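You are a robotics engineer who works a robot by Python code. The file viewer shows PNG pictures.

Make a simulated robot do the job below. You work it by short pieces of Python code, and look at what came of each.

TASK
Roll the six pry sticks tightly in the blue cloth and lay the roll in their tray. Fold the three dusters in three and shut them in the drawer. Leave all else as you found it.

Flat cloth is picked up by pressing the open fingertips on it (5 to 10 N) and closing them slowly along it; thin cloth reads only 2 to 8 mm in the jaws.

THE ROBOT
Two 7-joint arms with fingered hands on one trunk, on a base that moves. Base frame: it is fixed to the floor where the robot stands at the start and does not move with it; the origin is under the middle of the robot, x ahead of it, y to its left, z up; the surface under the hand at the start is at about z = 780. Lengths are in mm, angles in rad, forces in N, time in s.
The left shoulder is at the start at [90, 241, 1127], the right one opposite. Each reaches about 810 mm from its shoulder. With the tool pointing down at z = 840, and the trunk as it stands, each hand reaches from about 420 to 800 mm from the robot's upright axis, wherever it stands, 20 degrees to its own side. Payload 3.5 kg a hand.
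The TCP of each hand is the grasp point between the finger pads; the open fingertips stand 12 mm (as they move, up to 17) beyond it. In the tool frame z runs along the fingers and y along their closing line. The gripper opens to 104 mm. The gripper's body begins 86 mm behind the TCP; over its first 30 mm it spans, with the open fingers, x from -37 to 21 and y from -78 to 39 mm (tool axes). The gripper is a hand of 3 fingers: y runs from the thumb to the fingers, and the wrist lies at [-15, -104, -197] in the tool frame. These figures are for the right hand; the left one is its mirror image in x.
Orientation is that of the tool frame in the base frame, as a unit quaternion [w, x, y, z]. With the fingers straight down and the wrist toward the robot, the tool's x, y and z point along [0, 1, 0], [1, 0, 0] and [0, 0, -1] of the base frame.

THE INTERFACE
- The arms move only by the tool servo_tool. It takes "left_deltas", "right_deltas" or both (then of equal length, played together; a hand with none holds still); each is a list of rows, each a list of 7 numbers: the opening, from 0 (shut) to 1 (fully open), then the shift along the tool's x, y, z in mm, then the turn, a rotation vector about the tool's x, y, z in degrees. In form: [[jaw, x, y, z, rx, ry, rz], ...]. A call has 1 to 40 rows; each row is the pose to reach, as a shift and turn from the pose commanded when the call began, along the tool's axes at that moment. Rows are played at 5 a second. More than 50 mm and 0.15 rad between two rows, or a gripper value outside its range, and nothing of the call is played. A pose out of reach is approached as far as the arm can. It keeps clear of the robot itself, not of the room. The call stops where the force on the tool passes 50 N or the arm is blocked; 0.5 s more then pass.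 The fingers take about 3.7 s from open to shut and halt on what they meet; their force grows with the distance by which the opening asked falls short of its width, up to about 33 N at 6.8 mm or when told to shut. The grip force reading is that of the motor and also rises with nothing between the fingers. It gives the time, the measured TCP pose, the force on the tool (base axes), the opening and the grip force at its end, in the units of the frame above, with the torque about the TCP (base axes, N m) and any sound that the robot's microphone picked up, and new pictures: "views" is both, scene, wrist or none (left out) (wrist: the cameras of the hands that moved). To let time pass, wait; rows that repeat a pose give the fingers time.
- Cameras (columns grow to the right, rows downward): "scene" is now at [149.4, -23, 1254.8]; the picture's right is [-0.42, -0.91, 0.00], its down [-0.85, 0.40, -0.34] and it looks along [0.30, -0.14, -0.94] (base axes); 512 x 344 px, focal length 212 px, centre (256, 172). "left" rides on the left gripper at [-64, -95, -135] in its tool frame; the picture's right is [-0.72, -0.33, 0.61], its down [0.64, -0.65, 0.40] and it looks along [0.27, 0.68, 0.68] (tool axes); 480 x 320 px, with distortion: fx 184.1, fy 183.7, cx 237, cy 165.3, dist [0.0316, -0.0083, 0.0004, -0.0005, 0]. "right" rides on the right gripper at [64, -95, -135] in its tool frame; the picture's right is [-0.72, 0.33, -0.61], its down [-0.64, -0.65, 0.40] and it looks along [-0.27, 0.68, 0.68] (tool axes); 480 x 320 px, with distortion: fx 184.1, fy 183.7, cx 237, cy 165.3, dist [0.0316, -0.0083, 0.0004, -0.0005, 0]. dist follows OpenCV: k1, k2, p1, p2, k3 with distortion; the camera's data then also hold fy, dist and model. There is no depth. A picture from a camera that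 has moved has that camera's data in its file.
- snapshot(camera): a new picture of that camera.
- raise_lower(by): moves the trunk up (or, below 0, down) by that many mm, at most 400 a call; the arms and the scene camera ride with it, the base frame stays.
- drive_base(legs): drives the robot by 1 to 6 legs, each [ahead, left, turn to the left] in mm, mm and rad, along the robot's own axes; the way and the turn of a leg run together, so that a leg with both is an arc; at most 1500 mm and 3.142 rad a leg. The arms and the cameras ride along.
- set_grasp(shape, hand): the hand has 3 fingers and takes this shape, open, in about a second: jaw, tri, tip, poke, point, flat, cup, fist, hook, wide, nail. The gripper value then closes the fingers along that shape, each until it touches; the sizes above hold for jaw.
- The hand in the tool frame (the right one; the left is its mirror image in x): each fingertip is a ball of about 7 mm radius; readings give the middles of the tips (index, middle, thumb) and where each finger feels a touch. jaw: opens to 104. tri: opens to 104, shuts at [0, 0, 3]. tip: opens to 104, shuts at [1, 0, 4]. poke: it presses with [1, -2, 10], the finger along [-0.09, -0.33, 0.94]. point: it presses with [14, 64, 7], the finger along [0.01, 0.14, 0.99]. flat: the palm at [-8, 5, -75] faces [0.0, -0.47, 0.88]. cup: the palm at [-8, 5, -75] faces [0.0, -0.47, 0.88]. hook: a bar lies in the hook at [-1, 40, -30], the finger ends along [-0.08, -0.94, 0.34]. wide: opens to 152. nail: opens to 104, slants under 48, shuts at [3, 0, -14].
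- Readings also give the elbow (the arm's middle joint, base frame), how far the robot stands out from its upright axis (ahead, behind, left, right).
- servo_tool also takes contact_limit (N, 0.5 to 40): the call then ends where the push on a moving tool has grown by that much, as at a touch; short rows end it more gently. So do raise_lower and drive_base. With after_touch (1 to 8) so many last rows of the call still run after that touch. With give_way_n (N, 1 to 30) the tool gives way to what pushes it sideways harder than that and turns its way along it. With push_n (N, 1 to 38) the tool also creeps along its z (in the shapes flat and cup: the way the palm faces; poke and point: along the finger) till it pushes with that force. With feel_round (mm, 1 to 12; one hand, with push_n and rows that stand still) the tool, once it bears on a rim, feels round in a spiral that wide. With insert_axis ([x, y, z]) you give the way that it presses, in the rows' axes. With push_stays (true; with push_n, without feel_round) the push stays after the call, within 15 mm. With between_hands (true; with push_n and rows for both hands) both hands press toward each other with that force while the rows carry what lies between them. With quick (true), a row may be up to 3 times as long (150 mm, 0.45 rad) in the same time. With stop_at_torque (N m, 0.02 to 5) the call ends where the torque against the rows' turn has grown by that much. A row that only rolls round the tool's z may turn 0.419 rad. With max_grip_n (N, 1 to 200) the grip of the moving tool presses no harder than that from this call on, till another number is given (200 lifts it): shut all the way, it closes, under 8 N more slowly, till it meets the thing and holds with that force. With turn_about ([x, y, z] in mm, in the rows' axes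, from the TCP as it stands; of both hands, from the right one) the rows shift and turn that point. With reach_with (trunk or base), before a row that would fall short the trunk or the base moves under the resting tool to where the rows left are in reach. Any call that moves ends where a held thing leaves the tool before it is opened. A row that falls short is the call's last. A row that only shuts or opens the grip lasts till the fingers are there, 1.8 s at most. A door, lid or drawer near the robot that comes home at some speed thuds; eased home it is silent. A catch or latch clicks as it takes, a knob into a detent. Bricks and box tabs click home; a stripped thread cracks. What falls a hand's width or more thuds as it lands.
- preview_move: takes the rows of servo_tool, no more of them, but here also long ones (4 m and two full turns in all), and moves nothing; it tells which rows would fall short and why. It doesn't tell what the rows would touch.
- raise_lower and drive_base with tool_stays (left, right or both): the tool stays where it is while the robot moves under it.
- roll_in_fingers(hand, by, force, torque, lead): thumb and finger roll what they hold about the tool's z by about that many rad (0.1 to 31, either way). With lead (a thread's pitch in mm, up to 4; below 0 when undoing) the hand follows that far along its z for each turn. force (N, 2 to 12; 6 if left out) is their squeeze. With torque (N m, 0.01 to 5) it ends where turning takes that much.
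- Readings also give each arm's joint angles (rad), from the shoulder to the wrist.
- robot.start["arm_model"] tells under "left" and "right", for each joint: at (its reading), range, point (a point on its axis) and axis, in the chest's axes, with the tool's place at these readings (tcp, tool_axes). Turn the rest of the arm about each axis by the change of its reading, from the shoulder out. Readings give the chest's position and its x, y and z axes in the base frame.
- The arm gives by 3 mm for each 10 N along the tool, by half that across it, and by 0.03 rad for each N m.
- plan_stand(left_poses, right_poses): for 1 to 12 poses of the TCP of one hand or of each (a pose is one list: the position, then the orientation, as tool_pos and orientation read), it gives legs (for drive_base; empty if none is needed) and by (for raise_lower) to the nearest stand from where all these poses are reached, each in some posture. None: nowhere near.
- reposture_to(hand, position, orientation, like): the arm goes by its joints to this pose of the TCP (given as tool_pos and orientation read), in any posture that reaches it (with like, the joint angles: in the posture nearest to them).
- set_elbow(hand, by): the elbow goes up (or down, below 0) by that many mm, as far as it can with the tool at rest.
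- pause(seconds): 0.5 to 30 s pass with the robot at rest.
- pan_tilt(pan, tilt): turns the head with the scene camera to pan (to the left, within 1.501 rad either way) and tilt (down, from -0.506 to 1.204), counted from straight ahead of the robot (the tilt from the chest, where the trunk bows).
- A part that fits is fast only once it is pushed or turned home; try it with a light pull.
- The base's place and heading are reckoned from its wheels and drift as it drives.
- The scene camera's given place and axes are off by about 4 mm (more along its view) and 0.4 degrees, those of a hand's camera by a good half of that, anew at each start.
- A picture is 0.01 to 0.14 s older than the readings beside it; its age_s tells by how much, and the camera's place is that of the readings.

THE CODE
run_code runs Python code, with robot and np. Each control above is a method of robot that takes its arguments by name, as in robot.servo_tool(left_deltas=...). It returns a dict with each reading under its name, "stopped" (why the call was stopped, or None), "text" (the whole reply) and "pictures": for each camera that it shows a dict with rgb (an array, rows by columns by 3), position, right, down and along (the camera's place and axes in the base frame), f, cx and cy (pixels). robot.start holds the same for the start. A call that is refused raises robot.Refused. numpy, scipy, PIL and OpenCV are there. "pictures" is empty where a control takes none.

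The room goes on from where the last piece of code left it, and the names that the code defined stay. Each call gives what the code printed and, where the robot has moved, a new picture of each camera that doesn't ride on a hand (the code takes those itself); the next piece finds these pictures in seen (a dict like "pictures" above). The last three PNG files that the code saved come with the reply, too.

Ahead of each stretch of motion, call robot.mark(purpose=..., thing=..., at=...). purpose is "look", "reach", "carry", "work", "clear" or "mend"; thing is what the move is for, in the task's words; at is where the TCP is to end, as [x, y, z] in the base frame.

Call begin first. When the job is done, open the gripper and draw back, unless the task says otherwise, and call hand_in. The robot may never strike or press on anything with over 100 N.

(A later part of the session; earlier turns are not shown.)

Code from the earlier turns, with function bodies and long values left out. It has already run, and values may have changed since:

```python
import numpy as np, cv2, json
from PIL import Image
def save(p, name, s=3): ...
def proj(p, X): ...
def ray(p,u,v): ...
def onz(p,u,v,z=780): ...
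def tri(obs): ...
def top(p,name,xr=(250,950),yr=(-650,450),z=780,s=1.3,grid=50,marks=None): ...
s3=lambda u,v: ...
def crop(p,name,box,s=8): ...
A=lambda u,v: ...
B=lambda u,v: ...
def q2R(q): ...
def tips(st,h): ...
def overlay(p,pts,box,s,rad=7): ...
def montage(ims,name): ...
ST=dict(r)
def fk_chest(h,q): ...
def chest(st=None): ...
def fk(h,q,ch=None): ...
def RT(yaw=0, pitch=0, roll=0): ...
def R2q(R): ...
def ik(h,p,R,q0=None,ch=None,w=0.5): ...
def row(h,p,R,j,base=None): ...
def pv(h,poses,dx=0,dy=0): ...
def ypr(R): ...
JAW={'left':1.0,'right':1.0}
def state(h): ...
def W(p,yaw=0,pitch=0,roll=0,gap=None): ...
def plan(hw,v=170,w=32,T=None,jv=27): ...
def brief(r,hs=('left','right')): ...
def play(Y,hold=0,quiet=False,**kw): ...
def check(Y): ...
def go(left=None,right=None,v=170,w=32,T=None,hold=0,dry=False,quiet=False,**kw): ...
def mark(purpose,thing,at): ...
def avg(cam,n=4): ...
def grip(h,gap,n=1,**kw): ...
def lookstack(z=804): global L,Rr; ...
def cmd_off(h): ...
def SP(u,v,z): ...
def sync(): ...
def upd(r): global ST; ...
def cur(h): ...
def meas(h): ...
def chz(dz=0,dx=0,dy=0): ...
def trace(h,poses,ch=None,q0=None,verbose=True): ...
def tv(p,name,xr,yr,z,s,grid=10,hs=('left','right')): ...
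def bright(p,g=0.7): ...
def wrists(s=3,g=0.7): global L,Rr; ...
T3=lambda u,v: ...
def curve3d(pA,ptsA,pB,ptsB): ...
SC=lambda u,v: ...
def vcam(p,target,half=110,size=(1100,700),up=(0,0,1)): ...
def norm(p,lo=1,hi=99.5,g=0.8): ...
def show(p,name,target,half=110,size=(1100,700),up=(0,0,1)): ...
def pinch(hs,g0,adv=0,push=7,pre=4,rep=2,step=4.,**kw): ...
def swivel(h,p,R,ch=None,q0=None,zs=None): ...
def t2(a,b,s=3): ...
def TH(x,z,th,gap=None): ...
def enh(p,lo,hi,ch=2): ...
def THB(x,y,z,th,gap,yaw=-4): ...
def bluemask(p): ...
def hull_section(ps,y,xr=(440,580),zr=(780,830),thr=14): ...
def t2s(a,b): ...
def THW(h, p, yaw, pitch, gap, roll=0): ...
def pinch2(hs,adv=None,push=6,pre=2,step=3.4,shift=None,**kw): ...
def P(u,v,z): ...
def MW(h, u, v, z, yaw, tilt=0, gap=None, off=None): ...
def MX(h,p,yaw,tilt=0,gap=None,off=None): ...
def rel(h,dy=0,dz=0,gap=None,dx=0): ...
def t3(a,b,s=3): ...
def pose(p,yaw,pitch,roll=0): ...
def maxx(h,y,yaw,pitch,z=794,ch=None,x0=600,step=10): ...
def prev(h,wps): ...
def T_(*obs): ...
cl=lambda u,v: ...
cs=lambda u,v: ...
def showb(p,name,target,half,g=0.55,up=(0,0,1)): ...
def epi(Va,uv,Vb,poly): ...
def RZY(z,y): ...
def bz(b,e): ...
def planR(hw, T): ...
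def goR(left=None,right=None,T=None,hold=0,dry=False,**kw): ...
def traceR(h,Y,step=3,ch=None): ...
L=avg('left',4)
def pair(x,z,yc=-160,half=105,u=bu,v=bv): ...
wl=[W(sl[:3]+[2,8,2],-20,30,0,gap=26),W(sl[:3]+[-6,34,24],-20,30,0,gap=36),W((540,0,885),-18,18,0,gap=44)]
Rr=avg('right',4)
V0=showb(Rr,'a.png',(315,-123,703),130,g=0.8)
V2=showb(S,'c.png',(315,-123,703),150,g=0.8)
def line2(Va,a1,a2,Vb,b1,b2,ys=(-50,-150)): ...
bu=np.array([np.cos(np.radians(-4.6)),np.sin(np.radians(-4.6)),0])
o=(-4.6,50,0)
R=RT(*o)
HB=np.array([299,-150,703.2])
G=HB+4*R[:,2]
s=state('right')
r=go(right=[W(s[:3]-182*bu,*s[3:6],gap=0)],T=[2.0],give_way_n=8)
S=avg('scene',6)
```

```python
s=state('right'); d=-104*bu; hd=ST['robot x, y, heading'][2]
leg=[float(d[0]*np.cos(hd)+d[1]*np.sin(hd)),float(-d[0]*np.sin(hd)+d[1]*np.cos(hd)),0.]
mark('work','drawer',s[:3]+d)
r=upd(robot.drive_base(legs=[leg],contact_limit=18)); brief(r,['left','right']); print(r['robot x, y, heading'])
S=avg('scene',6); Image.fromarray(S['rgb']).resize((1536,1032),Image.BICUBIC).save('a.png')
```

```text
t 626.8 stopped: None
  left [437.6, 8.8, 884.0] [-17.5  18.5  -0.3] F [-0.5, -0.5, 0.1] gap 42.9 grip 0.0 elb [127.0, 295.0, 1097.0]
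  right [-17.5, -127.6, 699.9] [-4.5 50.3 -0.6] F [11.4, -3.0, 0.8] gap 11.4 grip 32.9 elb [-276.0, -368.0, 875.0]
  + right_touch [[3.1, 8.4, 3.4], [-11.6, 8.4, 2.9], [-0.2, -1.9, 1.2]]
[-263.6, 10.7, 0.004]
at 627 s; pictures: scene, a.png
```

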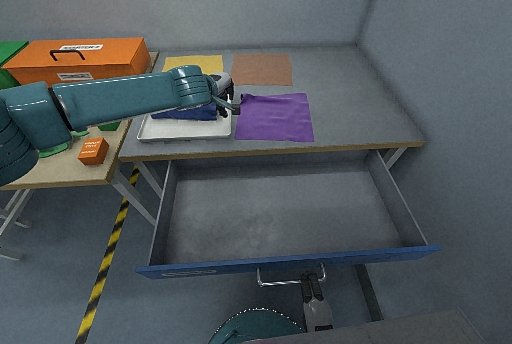

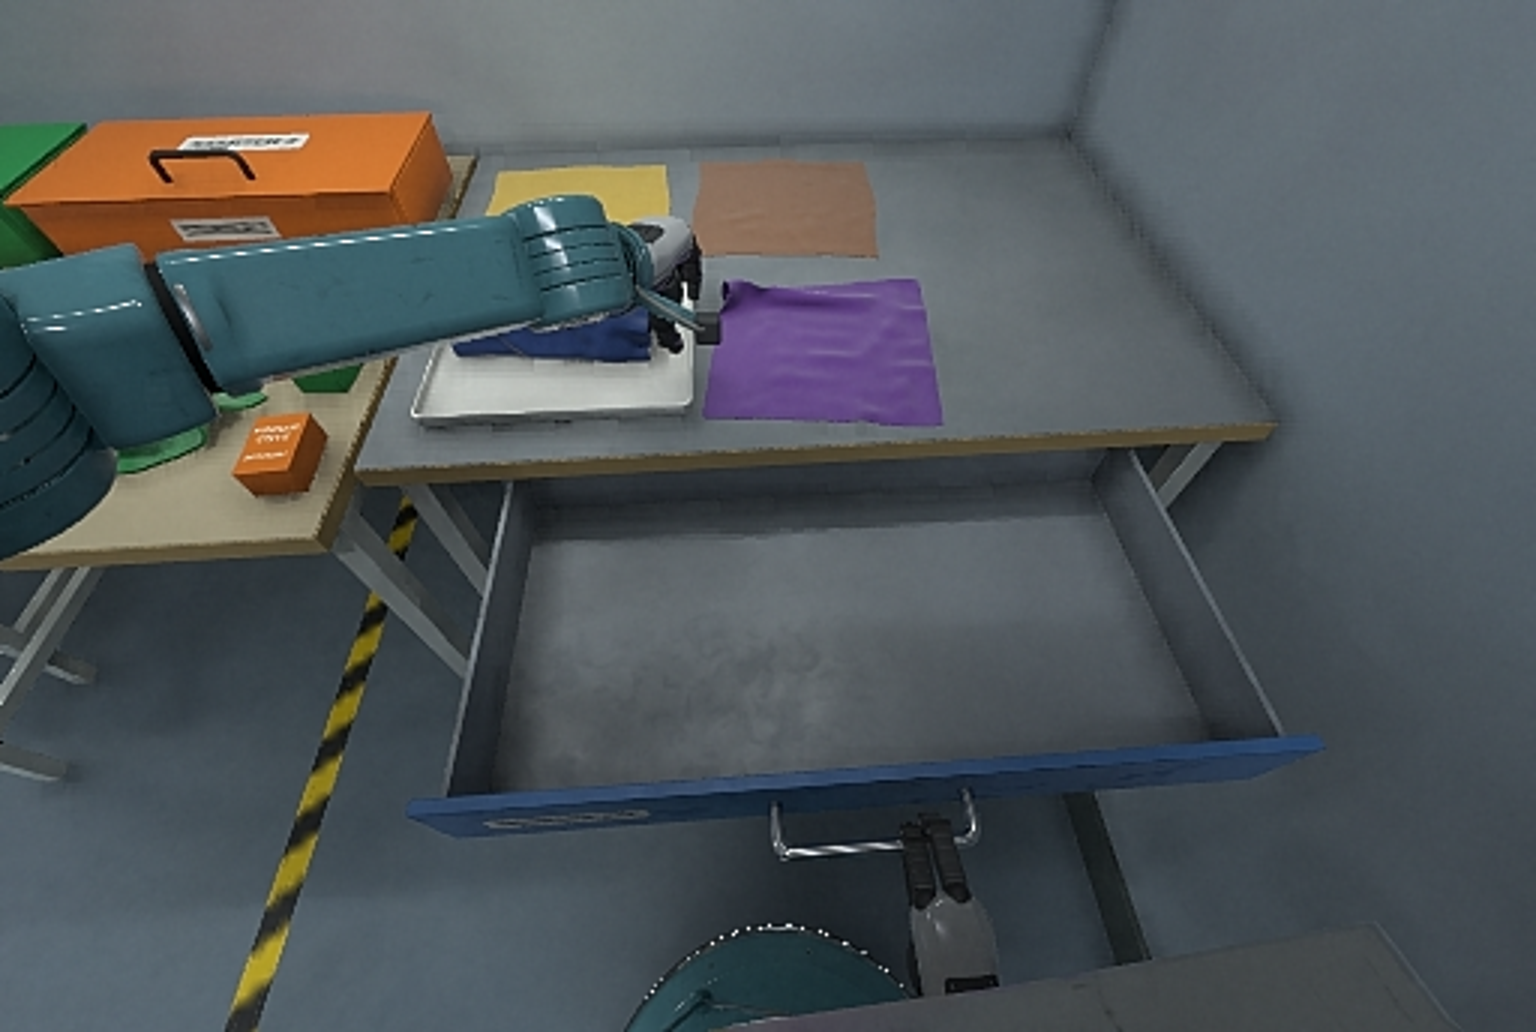

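```python
s=state('right'); R=RT(*s[3:6])
wr=[W(s[:3]+[2,0,0],*s[3:6],gap=28),W(s[:3]+[-4,-14,32],-2,44,0,gap=30),W((5,-185,785),2,30,0,gap=36),W((130,-220,835),0,18,0,gap=42),W((365,-232,850),-8,4,0,gap=46)]
trace('right',wr); Y=go(right=wr,dry=True)
top(S,'c.png',xr=(300,660),yr=(-340,40),z=783,s=2.6,grid=20)
for dx,dy in ((60,0),(60,-30),(80,-20)):
    print(dx,dy); trace('left',[W((474,-42,794),-10,2)],ch=chz(0,dx,dy)); trace('right',[W((437,-240,794),-10,2),W((300,-240,850),-4,2),W((200,-235,780),-4,2),W((200,-235,685),-4,10)],ch=chz(0,dx,dy))
```

```text
r [ -16 -127  700   -4   50   -1] err 0.0 margin 0.55 j6 elb [-274. -369.  874.] q4 1.83 q6 -1.46
   r [ -22 -141  732   -2   44    0] err 0.0 margin 0.42 j4 elb [-275. -408.  900.] q4 2.10 q6 -1.38
   r [   5 -185  785    2   30    0] err 12.5 margin 0.01 j4 elb [-298. -452.  959.] q4 2.50 q6 -1.08
   r [ 130 -220  835    0   18    0] err 44.4 margin 0.01 j4 elb [-237. -330.  845.] q4 2.50 q6 -1.19
   r [ 365 -232  850   -8    4    0] err 0.0 margin 0.45 j6 elb [  15. -279.  889.] q4 1.71 q6 -1.56
21 rows right hand would fall short: row 9, 10, 11, 12, 13, 14, 15, 16, 17, 18, 19, 20, 21 (row 9: joint 4 at its end (1 is at the shoulder); short by 4.0 mm and 0.017 rad; another posture of the arm reaches the last pose; with reach_with the robot looks for a place from which the rows are in reach)
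right fingertips at the last pose, as now bent (base frame): [[378.0, -231.0, 849.0], [376.0, -245.0, 849.0], [357.0, -231.0, 849.0]]
60 0
   l [474 -42 794 -10   2   0] err 0.0 margin 0.30 j2 elb [ 178.  188. 1054.] q4 0.78 q6 -0.89
   r [ 437 -240  794  -10    2    0] err 0.0 margin 0.65 j6 elb [  80. -352.  919.] q4 1.55 q6 -1.36
   r [ 300 -240  850   -4    2    0] err 0.0 margin 0.29 j4 elb [   8. -418.  914.] q4 2.23 q6 -1.64
   r [ 200 -235  780   -4    2    0] err 0.0 margin 0.05 j4 elb [ -94. -445.  908.] q4 2.46 q6 -1.48
   r [ 200 -235  685   -4   10    0] err 0.0 margin 0.31 j4 elb [-144. -427.  894.] q4 2.20 q6 -1.05
60 -30
   l [474 -42 794 -10   2   0] err 0.0 margin 0.41 j2 elb [ 184.  192. 1058.] q4 0.92 q6 -0.89
   r [ 437 -240  794  -10    2    0] err 0.0 margin 0.62 j6 elb [  86. -361.  914.] q4 1.54 q6 -1.39
   r [ 300 -240  850   -4    2    0] err 0.0 margin 0.29 j4 elb [  21. -420.  900.] q4 2.23 q6 -1.72
   r [ 200 -235  780   -4    2    0] err 0.0 margin 0.05 j4 elb [ -80. -449.  887.] q4 2.46 q6 -1.57
   r [ 200 -235  685   -4   10    0] err 0.0 margin 0.31 j4 elb [-130. -443.  881.] q4 2.20 q6 -1.13
80 -20
   l [474 -42 794 -10   2   0] err 0.0 margin 0.43 j2 elb [ 206.  209. 1061.] q4 1.04 q6 -0.93
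   r [ 437 -240  794  -10    2    0] err 0.0 margin 0.59 j6 elb [  91. -370.  911.] q4 1.65 q6 -1.42
   r [ 300 -240  850   -4    2    0] err 0.0 margin 0.21 j4 elb [  26. -430.  906.] q4 2.31 q6 -1.71
   r [ 200 -235  780   -4    2    0] err 4.5 margin 0.01 j4 elb [ -72. -458.  902.] q4 2.50 q6 -1.53
   r [ 200 -235  685   -4   10    0] err 0.0 margin 0.27 j4 elb [-122. -449.  895.] q4 2.25 q6 -1.12
at 627 s; pictures: scene, c.png
```

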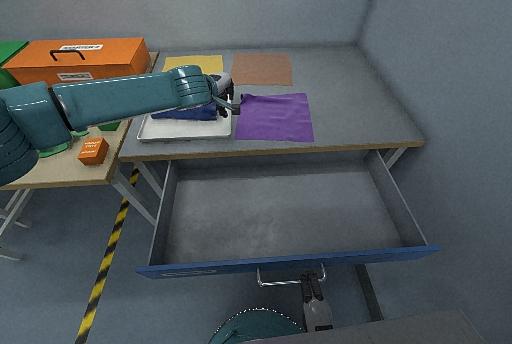

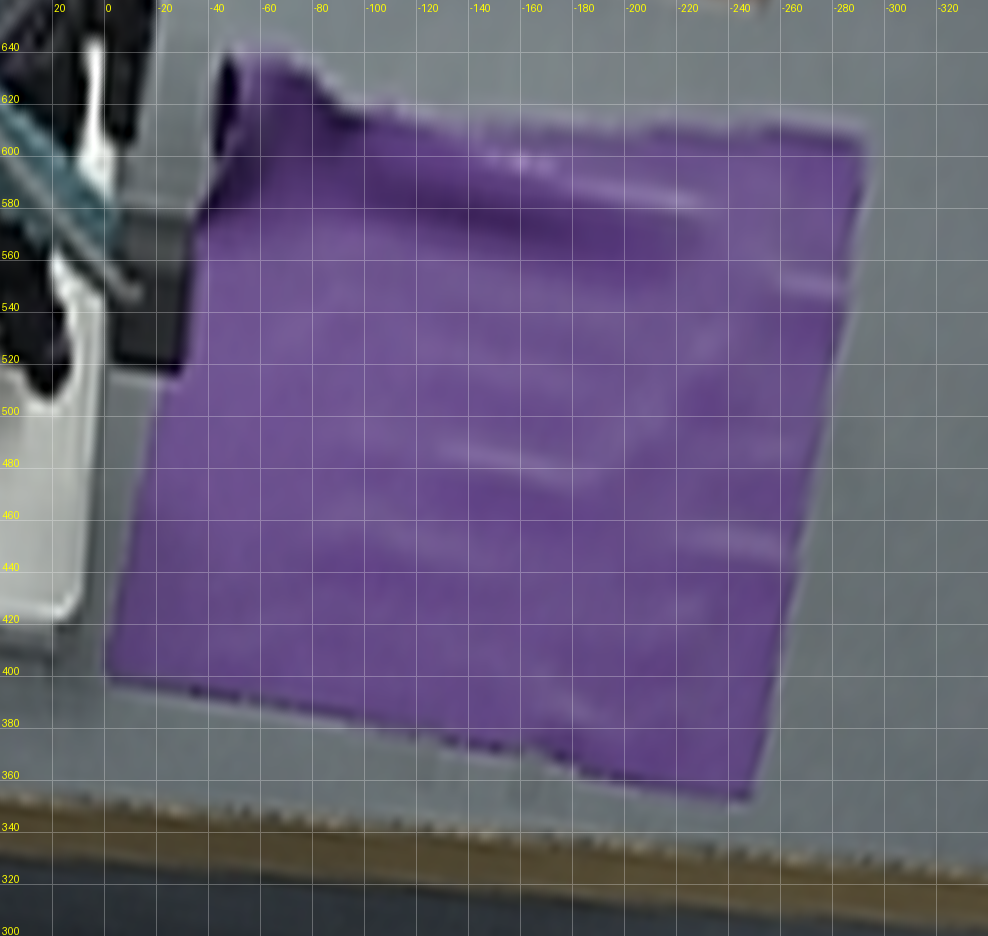

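```python
wr=[W(s[:3]+[2,0,0],*s[3:6],gap=28),W(s[:3]+[-8,-10,30],-3,50,0,gap=30),W((-5,-150,776),0,50,0,gap=34),W((140,-170,785),0,48,0,gap=40),W((280,-205,815),-4,34,0,gap=44),W((395,-232,845),-10,4,0,gap=46)]
trace('right',wr); Y=go(right=wr,dry=True)
for dx,dy,dz in ((30,-30,0),(35,-45,0),(45,-30,0),(45,-30,40)):
    print(dx,dy,dz); trace('left',[W((474,-42,794),-10,2),W((210,-30,830),-4,2)],ch=chz(dz,dx,dy)); trace('right',[W((437,-240,794),-10,2),W((300,-240,850),-4,2),W((195,-235,830),-4,2),W((195,-235,830),-4,-8)],ch=chz(dz,dx,dy))
```

```text
r [ -16 -127  700   -4   50   -1] err 0.0 margin 0.55 j6 elb [-274. -369.  874.] q4 1.83 q6 -1.46
   r [ -26 -137  730   -3   50    0] err 0.0 margin 0.53 j4 elb [-278. -394.  892.] q4 1.98 q6 -1.45
   r [  -5 -150  776    0   50    0] err 0.0 margin 0.31 j4 elb [-266. -427.  912.] q4 2.21 q6 -1.38
   r [ 140 -170  785    0   48    0] err 0.0 margin 0.27 j4 elb [-189. -435.  899.] q4 2.25 q6 -1.17
   r [ 280 -205  815   -4   34    0] err 0.0 margin 0.36 j4 elb [ -80. -434.  916.] q4 2.16 q6 -1.15
   r [ 395 -232  845  -10    4    0] err 0.0 margin 0.62 j6 elb [  47. -369.  961.] q4 1.55 q6 -1.39
23 rows every row is in reach
right fingertips at the last pose, as now bent (base frame): [[408.0, -232.0, 844.0], [405.0, -245.0, 844.0], [387.0, -231.0, 844.0]]
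30 -30 0
   l [474 -42 794 -10   2   0] err 0.0 margin 0.28 j2 elb [ 146.  152. 1051.] q4 0.59 q6 -0.81
   l [210 -30 830  -4   2   0] err 0.0 margin 0.32 j6 elb [ 144.  269. 1032.] q4 2.08 q6 -1.69
   r [ 437 -240  794  -10    2    0] err 0.0 margin 0.68 j6 elb [  74. -343.  924.] q4 1.38 q6 -1.33
   r [ 300 -240  850   -4    2    0] err 0.0 margin 0.32 j6 elb [   7. -405.  900.] q4 2.11 q6 -1.69
   r [ 195 -235  830   -4    2    0] err 0.0 margin 0.04 j4 elb [ -68. -431.  882.] q4 2.48 q6 -1.75
   r [ 195 -235  830   -4   -8    0] err 0.0 margin 0.10 j6 elb [ -38. -417.  884.] q4 2.37 q6 -1.91
35 -45 0
   l [474 -42 794 -10   2   0] err 0.0 margin 0.37 j2 elb [ 157.  165. 1053.] q4 0.74 q6 -0.83
   l [210 -30 830  -4   2   0] err 0.0 margin 0.33 j6 elb [ 149.  268. 1042.] q4 2.13 q6 -1.67
   r [ 437 -240  794  -10    2    0] err 0.0 margin 0.66 j6 elb [  78. -350.  921.] q4 1.40 q6 -1.35
   r [ 300 -240  850   -4    2    0] err 0.0 margin 0.29 j6 elb [  14. -409.  895.] q4 2.12 q6 -1.72
   r [ 195 -235  830   -4    2    0] err 0.0 margin 0.03 j4 elb [ -58. -433.  875.] q4 2.49 q6 -1.80
   r [ 195 -235  830   -4   -8    0] err 0.0 margin 0.06 j6 elb [ -29. -419.  877.] q4 2.39 q6 -1.95
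45 -30 0
   l [474 -42 794 -10   2   0] err 0.0 margin 0.36 j2 elb [ 167.  176. 1054.] q4 0.78 q6 -0.85
   l [210 -30 830  -4   2   0] err 0.0 margin 0.31 j6 elb [ 163.  265. 1044.] q4 2.12 q6 -1.70
   r [ 437 -240  794  -10    2    0] err 0.0 margin 0.65 j6 elb [  80. -352.  919.] q4 1.46 q6 -1.36
   r [ 300 -240  850   -4    2    0] err 0.0 margin 0.30 j6 elb [  14. -413.  900.] q4 2.17 q6 -1.70
   r [ 195 -235  830   -4    2    0] err 5.7 margin 0.01 j4 elb [ -42. -464.  913.] q4 2.50 q6 -1.72
   r [ 195 -235  830   -4   -8    0] err 0.0 margin 0.09 j4 elb [ -19. -453.  913.] q4 2.43 q6 -1.85
45 -30 40
   l [474 -42 794 -10   2   0] err 0.0 margin 0.29 j2 elb [ 157.  157. 1071.] q4 0.63 q6 -0.76
   l [210 -30 830  -4   2   0] err 0.0 margin 0.34 j6 elb [ 150.  267. 1046.] q4 2.06 q6 -1.67
   r [ 437 -240  794  -10    2    0] err 0.0 margin 0.76 j2 elb [  73. -353.  952.] q4 1.38 q6 -1.24
   r [ 300 -240  850   -4    2    0] err 0.0 margin 0.40 j4 elb [  -2. -423.  938.] q4 2.12 q6 -1.56
   r [ 195 -235  830   -4    2    0] err 0.0 margin 0.06 j4 elb [ -78. -452.  931.] q4 2.45 q6 -1.60
   r [ 195 -235  830   -4   -8    0] err 0.0 margin 0.15 j4 elb [ -49. -440.  930.] q4 2.37 q6 -1.74
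at 627 s; pictures: scene
```

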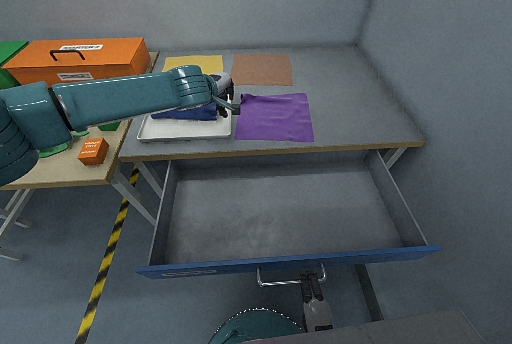

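```python
JAW['right']=11.4/104
mark('clear','drawer',(-5,-150,776))
wr=[W(s[:3]+[2,0,0],*s[3:6],gap=28),W(s[:3]+[-10,-10,30],-3,50,0,gap=30),W((-10,-150,778),0,50,0,gap=34)]
go(right=wr,T=[0.7,0.45,0.5])
print(np.round(tips(ST,'right')))
mark('reach','purple duster',(437,-238,830))
wr=[W((140,-165,790),0,48,0,gap=40),W((280,-180,818),-4,32,0,gap=44),W((408,-186,838),-10,2,0,gap=46)]
wl=[W((440,9,875),-16,14,0,gap=44),W((443,10,858),-13,8,0),W((446,12,842),-10,2,0,gap=46)]
go(left=wl,right=wr,v=200)
r=upd(robot.drive_base(legs=[[22,-50,0]])); brief(r,['left','right']); print(r['robot x, y, heading'])
wrists(); S=avg('scene',6)
tv(L,'a.png',(370,560),(-150,30),783,5); tv(Rr,'b.png',(320,520),(-290,-100),783,5)
```

```text
Traceback (most recent call last):
  File "code250", line 4, in <module>
    go(right=wr,T=[0.7,0.45,0.5])
    ~~^^^^^^^^^^^^^^^^^^^^^^^^^^^
  File "code9", line 62, in go
    if not c.startswith('every row is in reach'): raise RuntimeError(c)
                                                  ^^^^^^^^^^^^^^^^^^^^^
RuntimeError: right hand would fall short: row 7 (row 7: the arm would meet the robot's body; short by 6.0 mm and 0.0 rad; another posture of the arm reaches the last pose; with reach_with the robot looks for a place from which the rows are in reach)
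right fingertips at the last pose, as now bent (base frame): [[0.0, -147.0, 786.0], [0.0, -161.0, 786.0], [-15.0, -150.0, 771.0]]
at 627 s; pictures: scene
```

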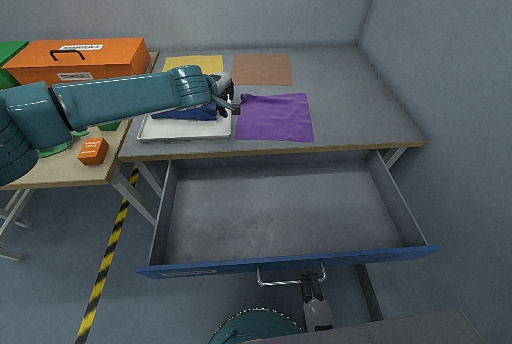

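```python
wr1=[W(s[:3]+[2,0,0],*s[3:6],gap=28),W(s[:3]+[-10,-24,28],0,50,0,gap=30),W((-10,-182,778),4,50,0,gap=34)]
wr2=[W((140,-182,792),0,48,0,gap=40),W((280,-184,820),-4,32,0,gap=44),W((408,-186,838),-10,2,0,gap=46)]
go(right=wr1+wr2,dry=True)
mark('clear','drawer',(-10,-182,778))
go(right=wr1,T=[0.7,0.45,0.5])
S=avg('scene',3); print(onz(S,*np.array([768,775])/3,751))
```

```text
21 rows every row is in reach
right fingertips at the last pose, as now bent (base frame): [[421.0, -185.0, 836.0], [418.0, -199.0, 836.0], [400.0, -185.0, 838.0]]
t 630.1 stopped: None
  right [-10.7, -181.8, 777.8] [ 4.  50.1 -0.1] F [0.9, 0.7, 0.2] gap 34.5 grip 0.0 elb [-254.0, -463.0, 945.0]
  + right joints allow a turn about the tool's z of [0.349, -1.222]
[ 37.74113111 -18.54840004 751.        ]
at 630 s; pictures: scene
```

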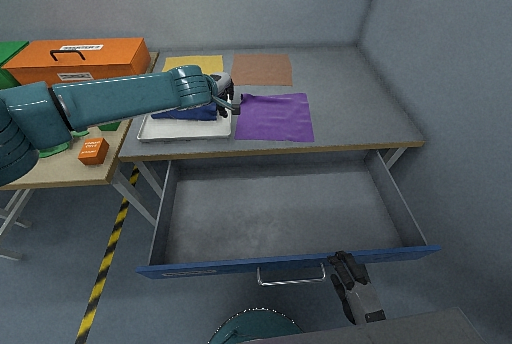

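```python
mark('reach','purple duster',(430,-236,838))
wl=[W((440,9,875),-16,14,0,gap=44),W((443,10,858),-13,8,0),W((446,12,842),-10,2,0,gap=46)]
go(left=wl,right=wr2,v=200)
r=upd(robot.drive_base(legs=[[22,-50,0]])); brief(r,['left','right']); print(r['robot x, y, heading'])
wrists(); S=avg('scene',6)
tv(L,'a.png',(370,560),(-150,30),783,5); tv(Rr,'b.png',(320,520),(-290,-100),783,5); tv(S,'c.png',(300,660),(-340,40),783,2.6,grid=20)
```

```text
t 633.3 stopped: None
  left [446.0, 11.9, 841.3] [-10.1   1.9   0.2] F [-0.4, -0.4, 0.1] gap 45.3 grip 0.0 elb [129.0, 222.0, 1086.0]
  right [408.2, -185.5, 838.8] [-10.    1.8  -0.2] F [0.2, -0.1, -0.9] gap 44.4 grip 0.1 elb [68.0, -327.0, 963.0]
  + left joints allow a turn about the tool's z of [0.524, -0.524]
  + right joints allow a turn about the tool's z of [1.222, -1.571]
t 634.5 stopped: None
  left [467.9, -37.8, 841.5] [-10.2   2.    0.3] F [0.0, -0.3, -0.3] gap 45.3 grip 0.1 elb [150.0, 174.0, 1086.0]
  right [429.1, -235.2, 838.0] [-10.1   2.   -0.1] F [-0.2, -1.0, 0.3] gap 44.4 grip 0.0 elb [89.0, -376.0, 962.0]
[-238.5, -38.1, -0.009]
at 635 s; pictures: scene, a.png, b.png, c.png
```

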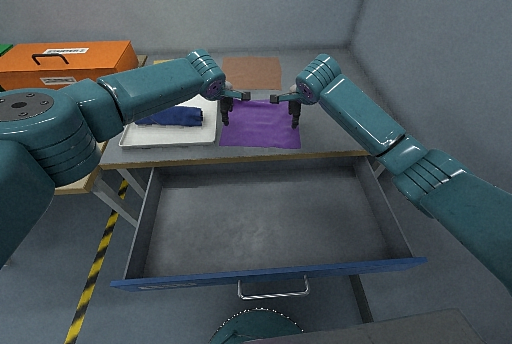

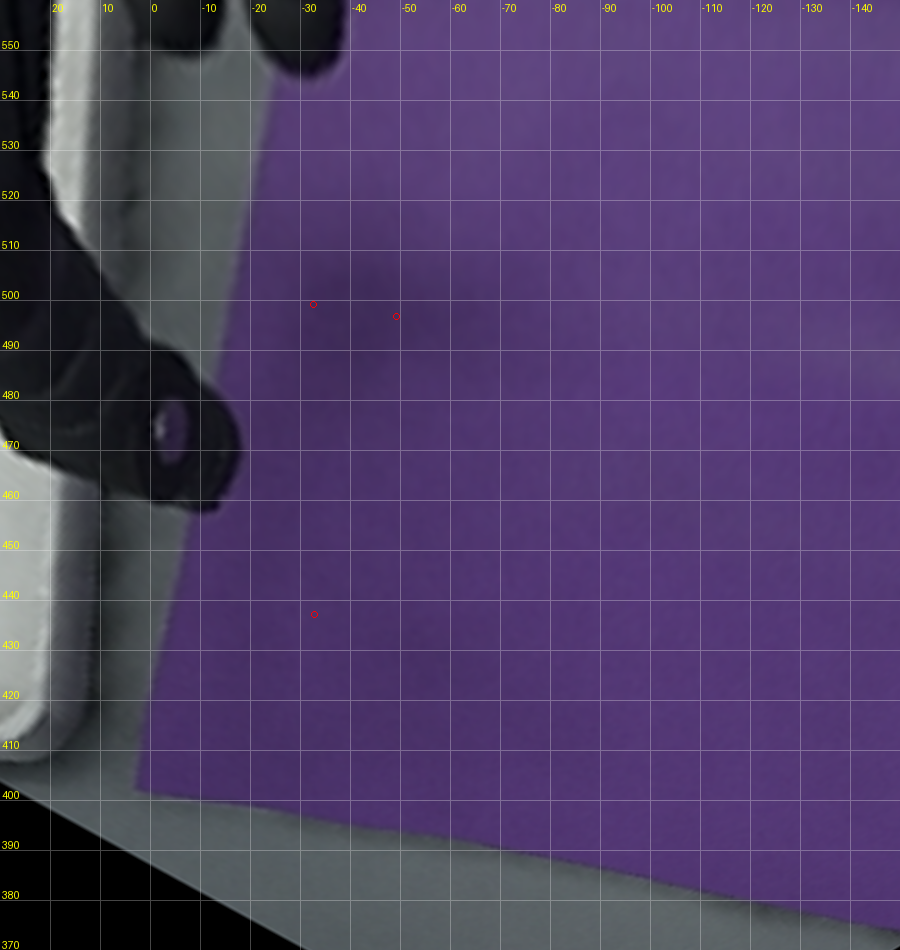

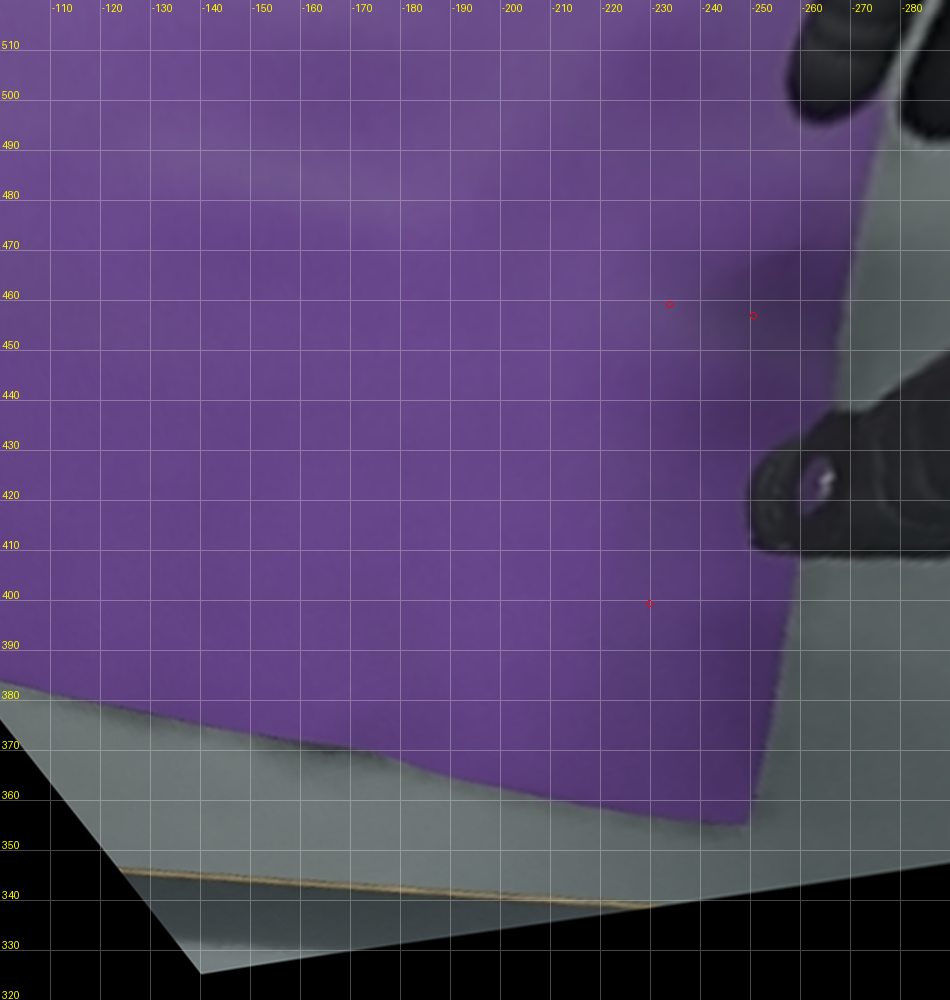

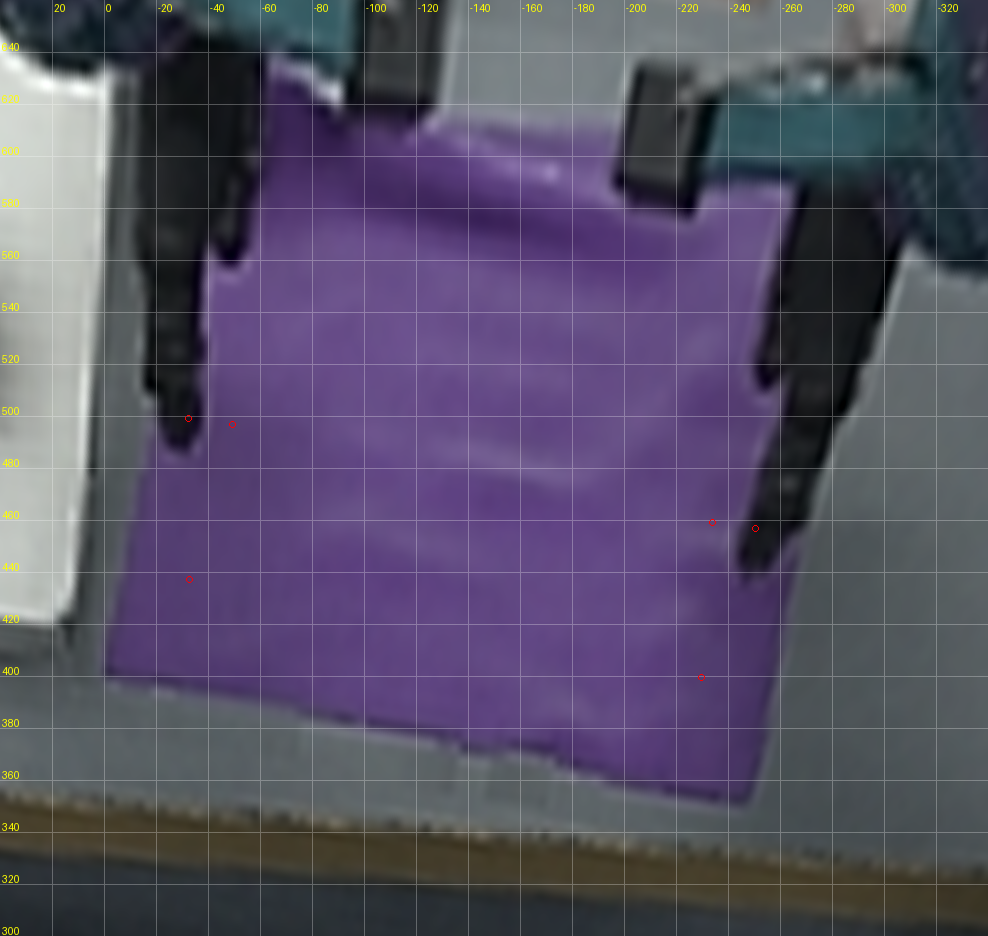

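```python
PL=np.array([479,-36.5,795.]); PR=np.array([440,-240,795.])
wl=[W(PL+[0,0,14],-10.5,2,0,gap=42),W(PL,-10.5,2,0,gap=42)]; wr=[W(PR+[0,0,14],-10.5,2,0,gap=42),W(PR,-10.5,2,0,gap=42)]
trace('left',wl+[W(PL+[0,0,-5],-10.5,2,0)]); go(left=wl+[W(PL+[2,0,-6],-10.5,2,0)],right=wr+[W(PR,-10.5,2,0)],dry=True); print(ST['chest position'])
```

```text
l [479 -36 809 -10   2   0] err 0.0 margin 0.32 j2 elb [ 144.  148. 1064.] q4 0.59 q6 -0.78
   l [479 -36 795 -10   2   0] err 0.0 margin 0.30 j2 elb [ 141.  140. 1056.] q4 0.53 q6 -0.75
   l [479 -36 790 -10   2   0] err 0.0 margin 0.29 j2 elb [ 139.  137. 1053.] q4 0.51 q6 -0.74
5 rows every row is in reach
left fingertips at the last pose, as now bent (base frame): [[510.0, -48.0, 787.0], [513.0, -31.0, 787.0], [451.0, -31.0, 785.0]]
right fingertips at the last pose, as now bent (base frame): [[470.0, -239.0, 793.0], [467.0, -256.0, 793.0], [410.0, -234.0, 791.0]]
[-168.4, -41.1, 1128.0]
at 635 s; pictures: scene
```

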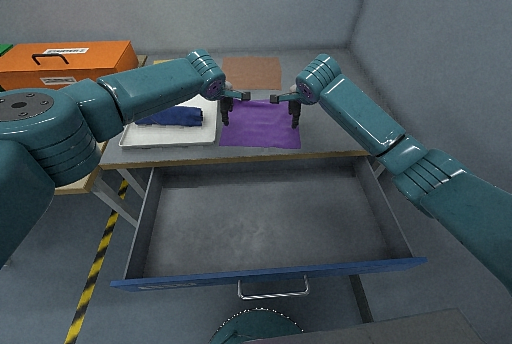

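```python
wl=[W(PL+[0,0,14],-10.5,1.8,0,gap=42),W(PL+[0,0,0.5],-10.5,1.8,0,gap=42)]; wr=[W(PR+[0,0,14],-10.5,1.8,0,gap=42),W(PR+[0,0,0.5],-10.5,1.8,0,gap=42)]
mark('reach','purple duster',PR)
go(left=wl,right=wr,T=[0.5,0.5])
mark('work','purple duster',PR)
r=pinch2(['left','right'],push=7,pre=3,step=3.05)
wrists()
```

```text
t 636.4 stopped: None
  left [478.7, -37.2, 795.9] [-10.2   2.    0.3] F [-0.2, -0.4, 0.1] gap 42.0 grip 0.1 elb [140.0, 139.0, 1056.0]
  right [440.0, -239.6, 795.8] [-10.4   1.8  -0.2] F [-0.4, -0.5, 0.6] gap 42.3 grip 0.0 elb [85.0, -367.0, 952.0]
  + left joints allow a turn about the tool's z of [0.175, -0.349]
  + right joints allow a turn about the tool's z of [1.047, -1.396]
t 640.1 stopped: stopped in row 10 (right hand): the held thing left the tool; the commanded pose is now the measured one
  left [480.9, -38.0, 791.1] [-10.8   2.3   0.2] F [0.0, -0.2, 3.9] gap 15.0 grip 3.6 elb [137.0, 129.0, 1052.0]
  right [440.8, -239.5, 793.3] [-10.4   2.   -0.1] F [2.2, -0.5, 5.5] gap 20.4 grip 0.1 elb [85.0, -366.0, 951.0]
  + left_mean force [0.03, -0.37, 5.23]
  + right_mean force [0.02, -0.36, 5.77]
  + left joints allow a turn about the tool's z of [0.175, -0.175]
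  + right joints allow a turn about the tool's z of [1.047, -1.396]
  + stopped in row 10 (right hand) the held thing left the tool; the commanded pose is now the measured one
t 644.4 stopped: None
  left [481.3, -38.0, 791.9] [-10.7   2.5   0.2] F [-1.1, -0.2, 7.4] gap 1.5 grip 32.9 elb [136.0, 128.0, 1051.0]
  right [440.1, -237.8, 791.0] [-10.3   2.2  -0. ] F [2.1, 2.5, 7.0] gap 3.9 grip 33.6 elb [84.0, -365.0, 950.0]
  + left_mean force [-0.05, -0.92, 6.94]
  + right_mean force [1.05, 0.52, 6.15]
  + left joints allow a turn about the tool's z of [0.175, -0.175]
  + right joints allow a turn about the tool's z of [1.047, -1.396]
at 645 s; pictures: scene, a.png, b.png
```

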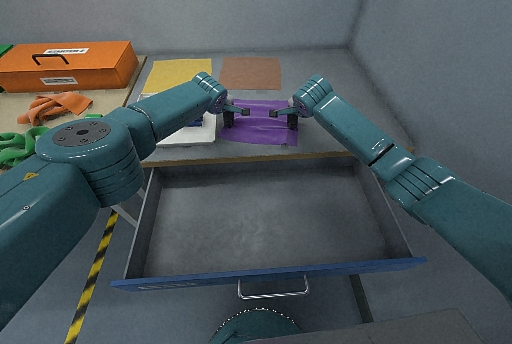

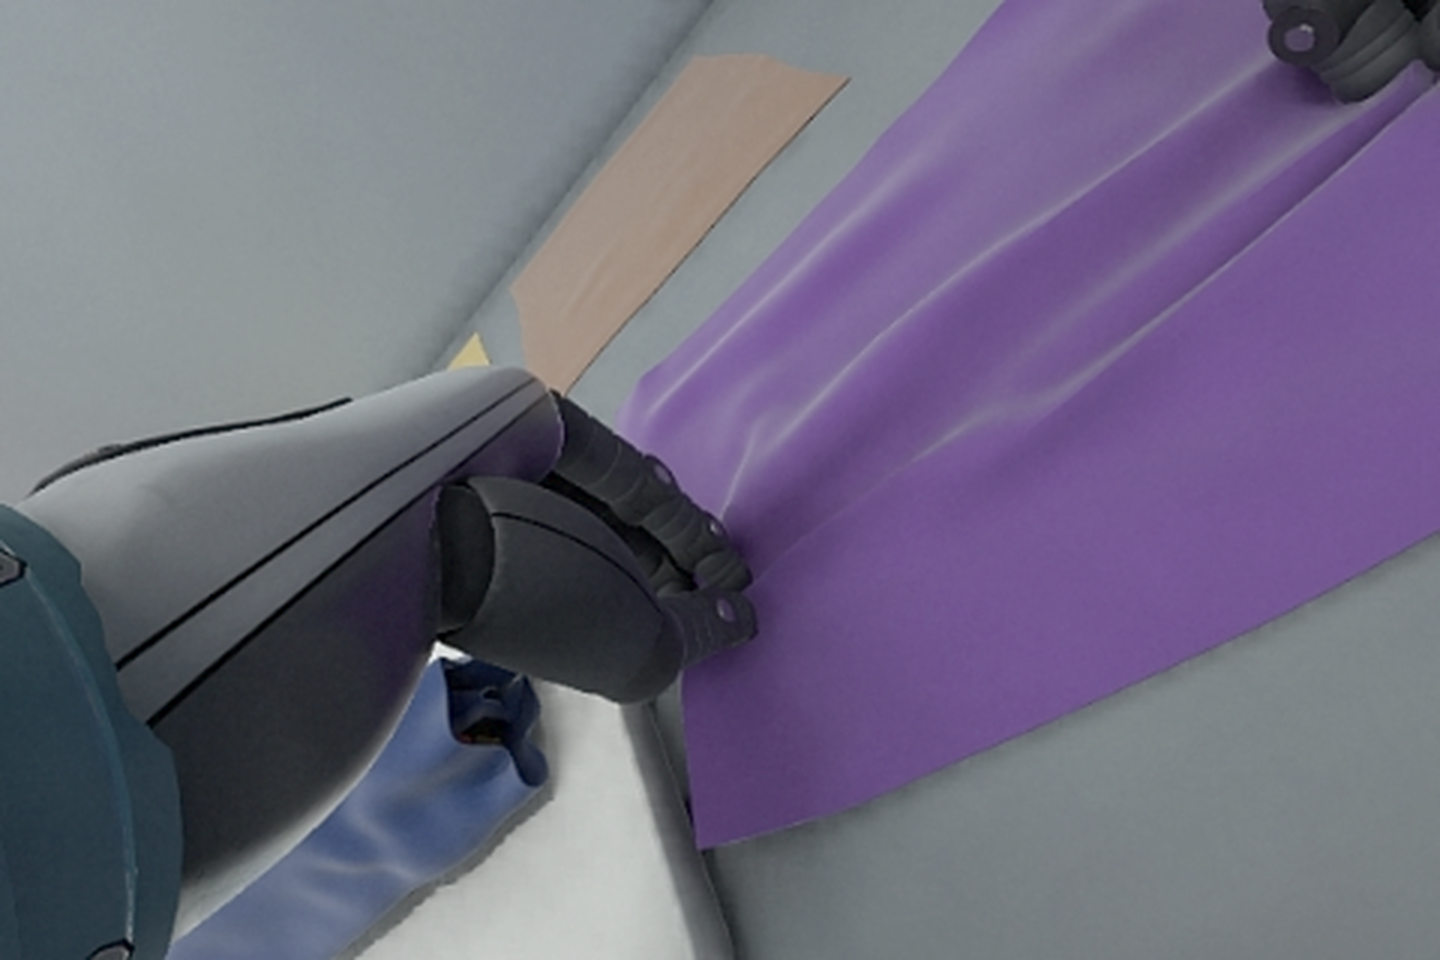

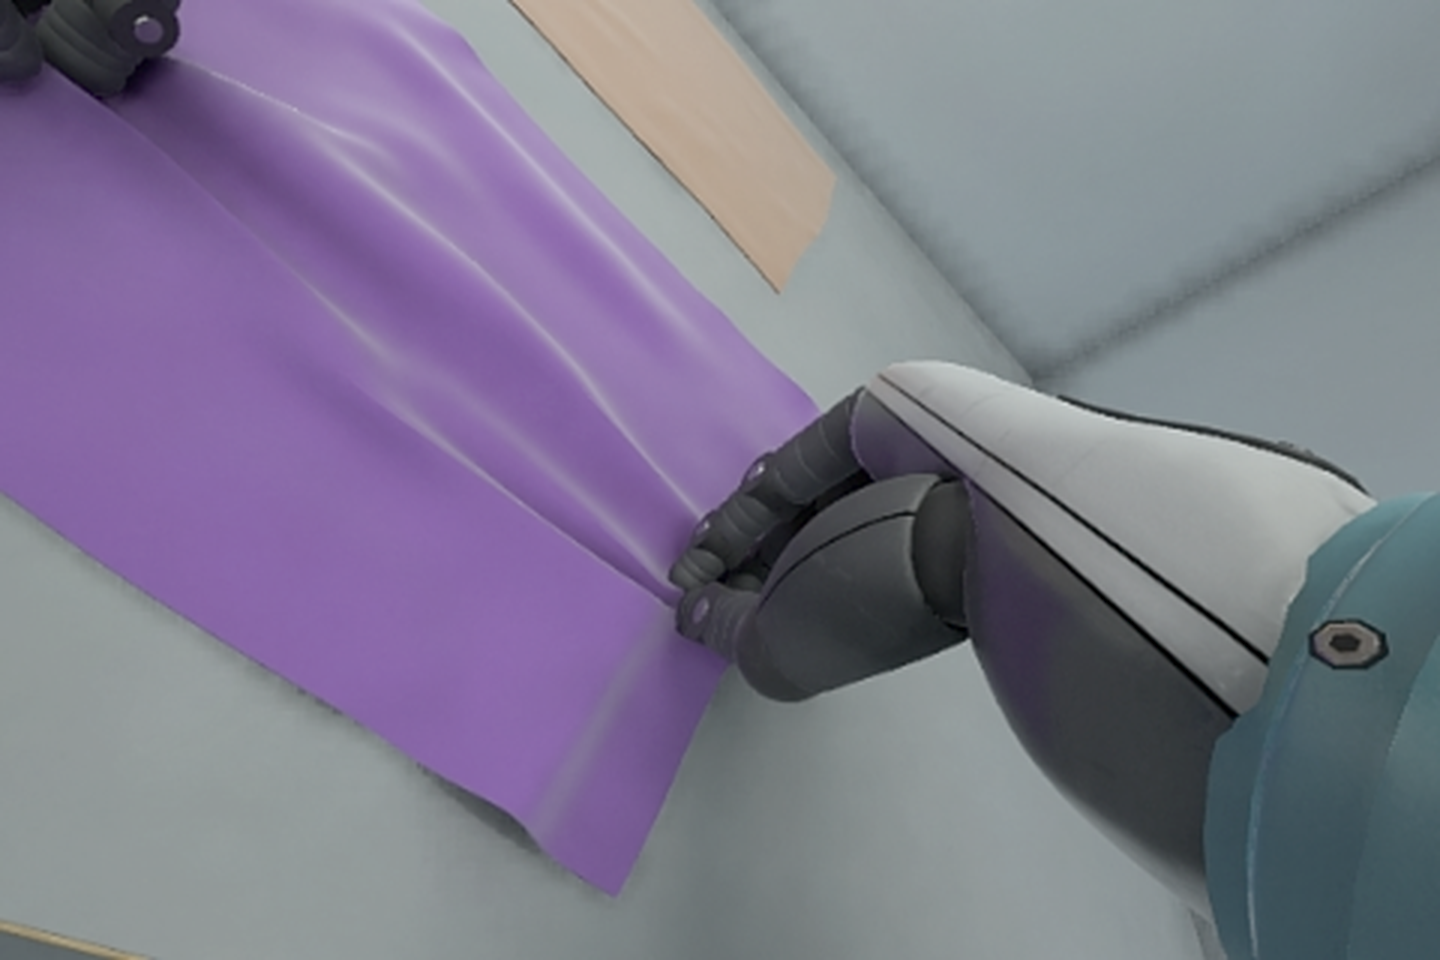

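```python
tv(L,'a.png',(380,620),(-200,30),783,4); tv(Rr,'b.png',(340,580),(-300,-70),783,4)
print(ST['left_fingertips'],ST['right_fingertips'],ST.get('left_touch'),ST.get('right_touch'))
V=showb(L,'c.png',(445,-235,790),60,g=0.8)
```

```text
[[-6.4, 7.9, 4.3], [10.8, 4.3, 2.3], [-1.8, -5.1, 0.8]] [[6.6, 7.3, 3.3], [-12.0, 7.0, 2.1], [-1.9, -1.9, 0.3]] None None
at 645 s; pictures: a.png, b.png, c.png
```

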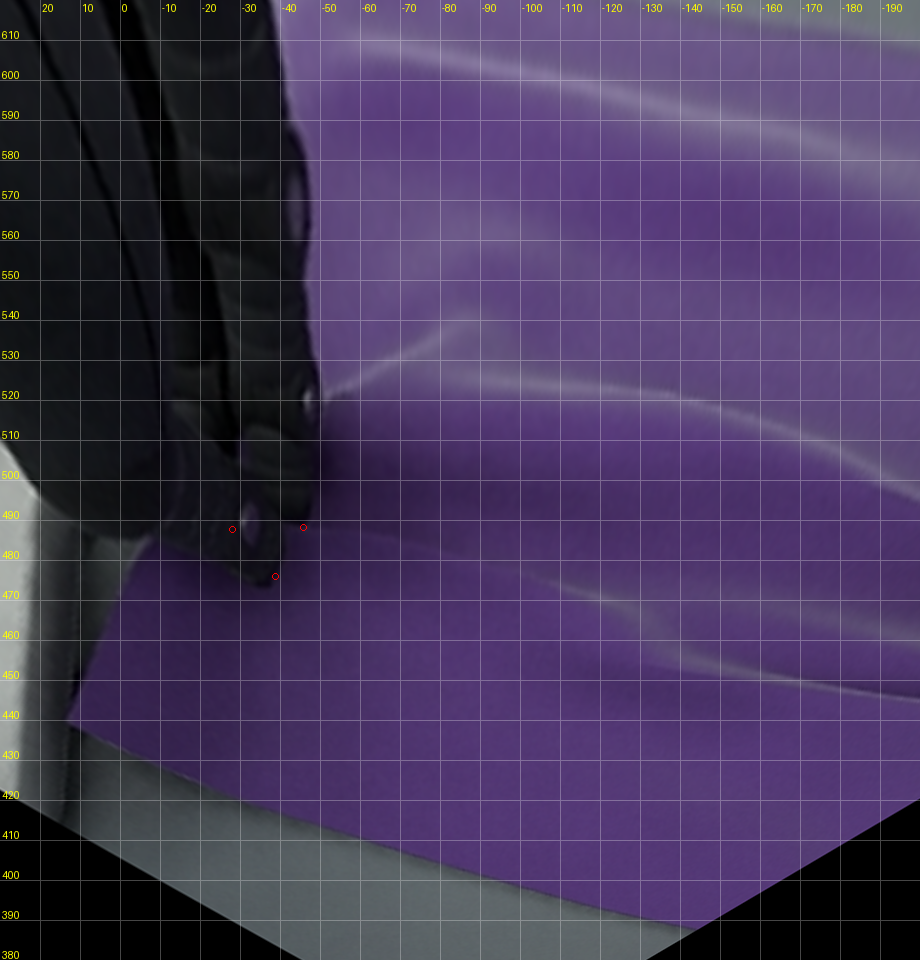

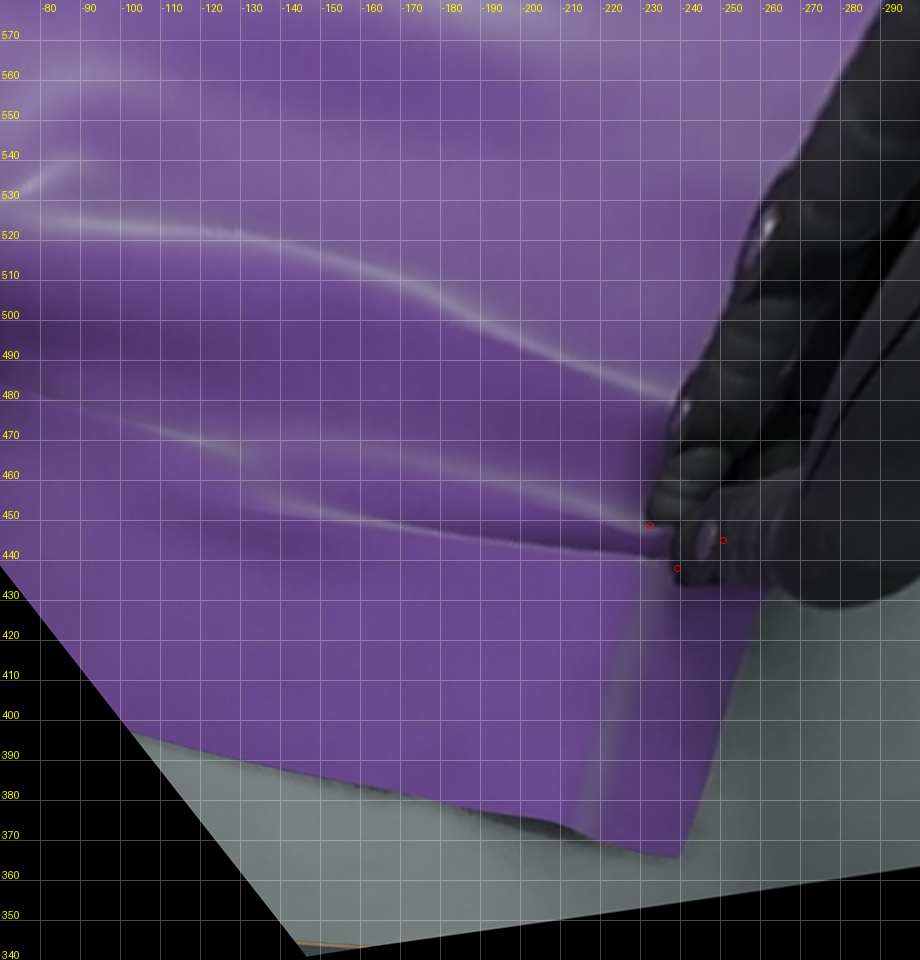

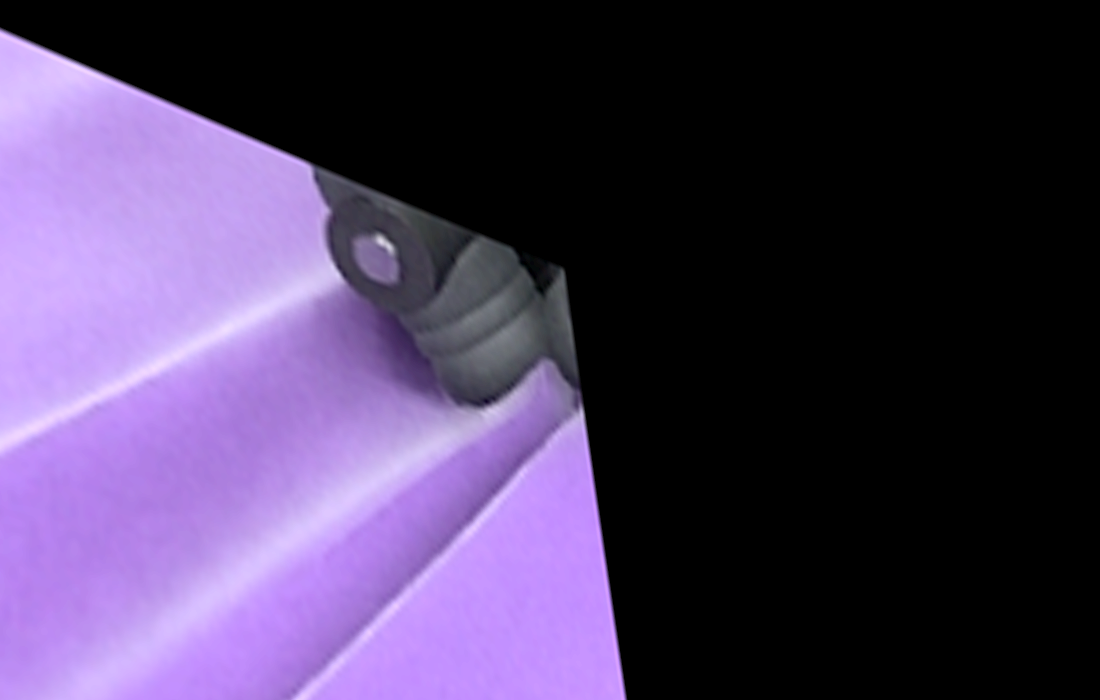

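```python
mark('mend','purple duster',PR)
gs=np.linspace(6,44,9)
rows=[[float(g/104),0,0,0,0,0,0] for g in gs]+[[44/104,0,0,0,0,0,0]]*2
r=upd(robot.servo_tool(left_deltas=rows,right_deltas=rows,push_n=6)); JAW['left']=JAW['right']=44/104; brief(r,['left','right'])
for h in ('left','right'): print(h,r[h+'_torque'],r[h+'_fingertips'],r.get(h+'_touch'),np.round(tips(ST,h),1))
wrists(); tv(L,'a.png',(380,620),(-200,30),783,4); tv(Rr,'b.png',(340,580),(-300,-70),783,4)
```

```text
t 647.8 stopped: None
  left [479.3, -37.7, 793.6] [-10.8   1.9   0.2] F [-0.4, 0.5, 7.2] gap 47.4 grip 0.1 elb [138.0, 131.0, 1053.0]
  right [438.9, -239.1, 791.7] [-10.4   1.6  -0.1] F [-1.7, 0.4, 3.5] gap 35.1 grip 5.7 elb [84.0, -365.0, 950.0]
  + left_mean force [1.55, -0.76, 6.74]
  + right_mean force [2.28, -0.38, 6.48]
  + left joints allow a turn about the tool's z of [0.175, -0.175]
  + right joints allow a turn about the tool's z of [1.047, -1.396]
left [0.05, 0.22, -0.03] [[-6.3, 29.3, 3.6], [11.3, 29.1, 3.4], [-0.1, -33.7, 2.5]] None [[507.  -49.4 791. ]
 [510.1 -32.1 791.2]
 [446.3 -31.5 790. ]]
right [-0.03, 0.05, 0.01] [[5.1, 18.0, 1.9], [-11.2, 23.9, 2.6], [1.3, -18.9, 2.0]] None [[ 457.6 -237.3  790.3]
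 [ 460.4 -254.4  789.8]
 [ 420.6 -234.4  789.2]]
at 648 s; pictures: scene, a.png, b.png
```

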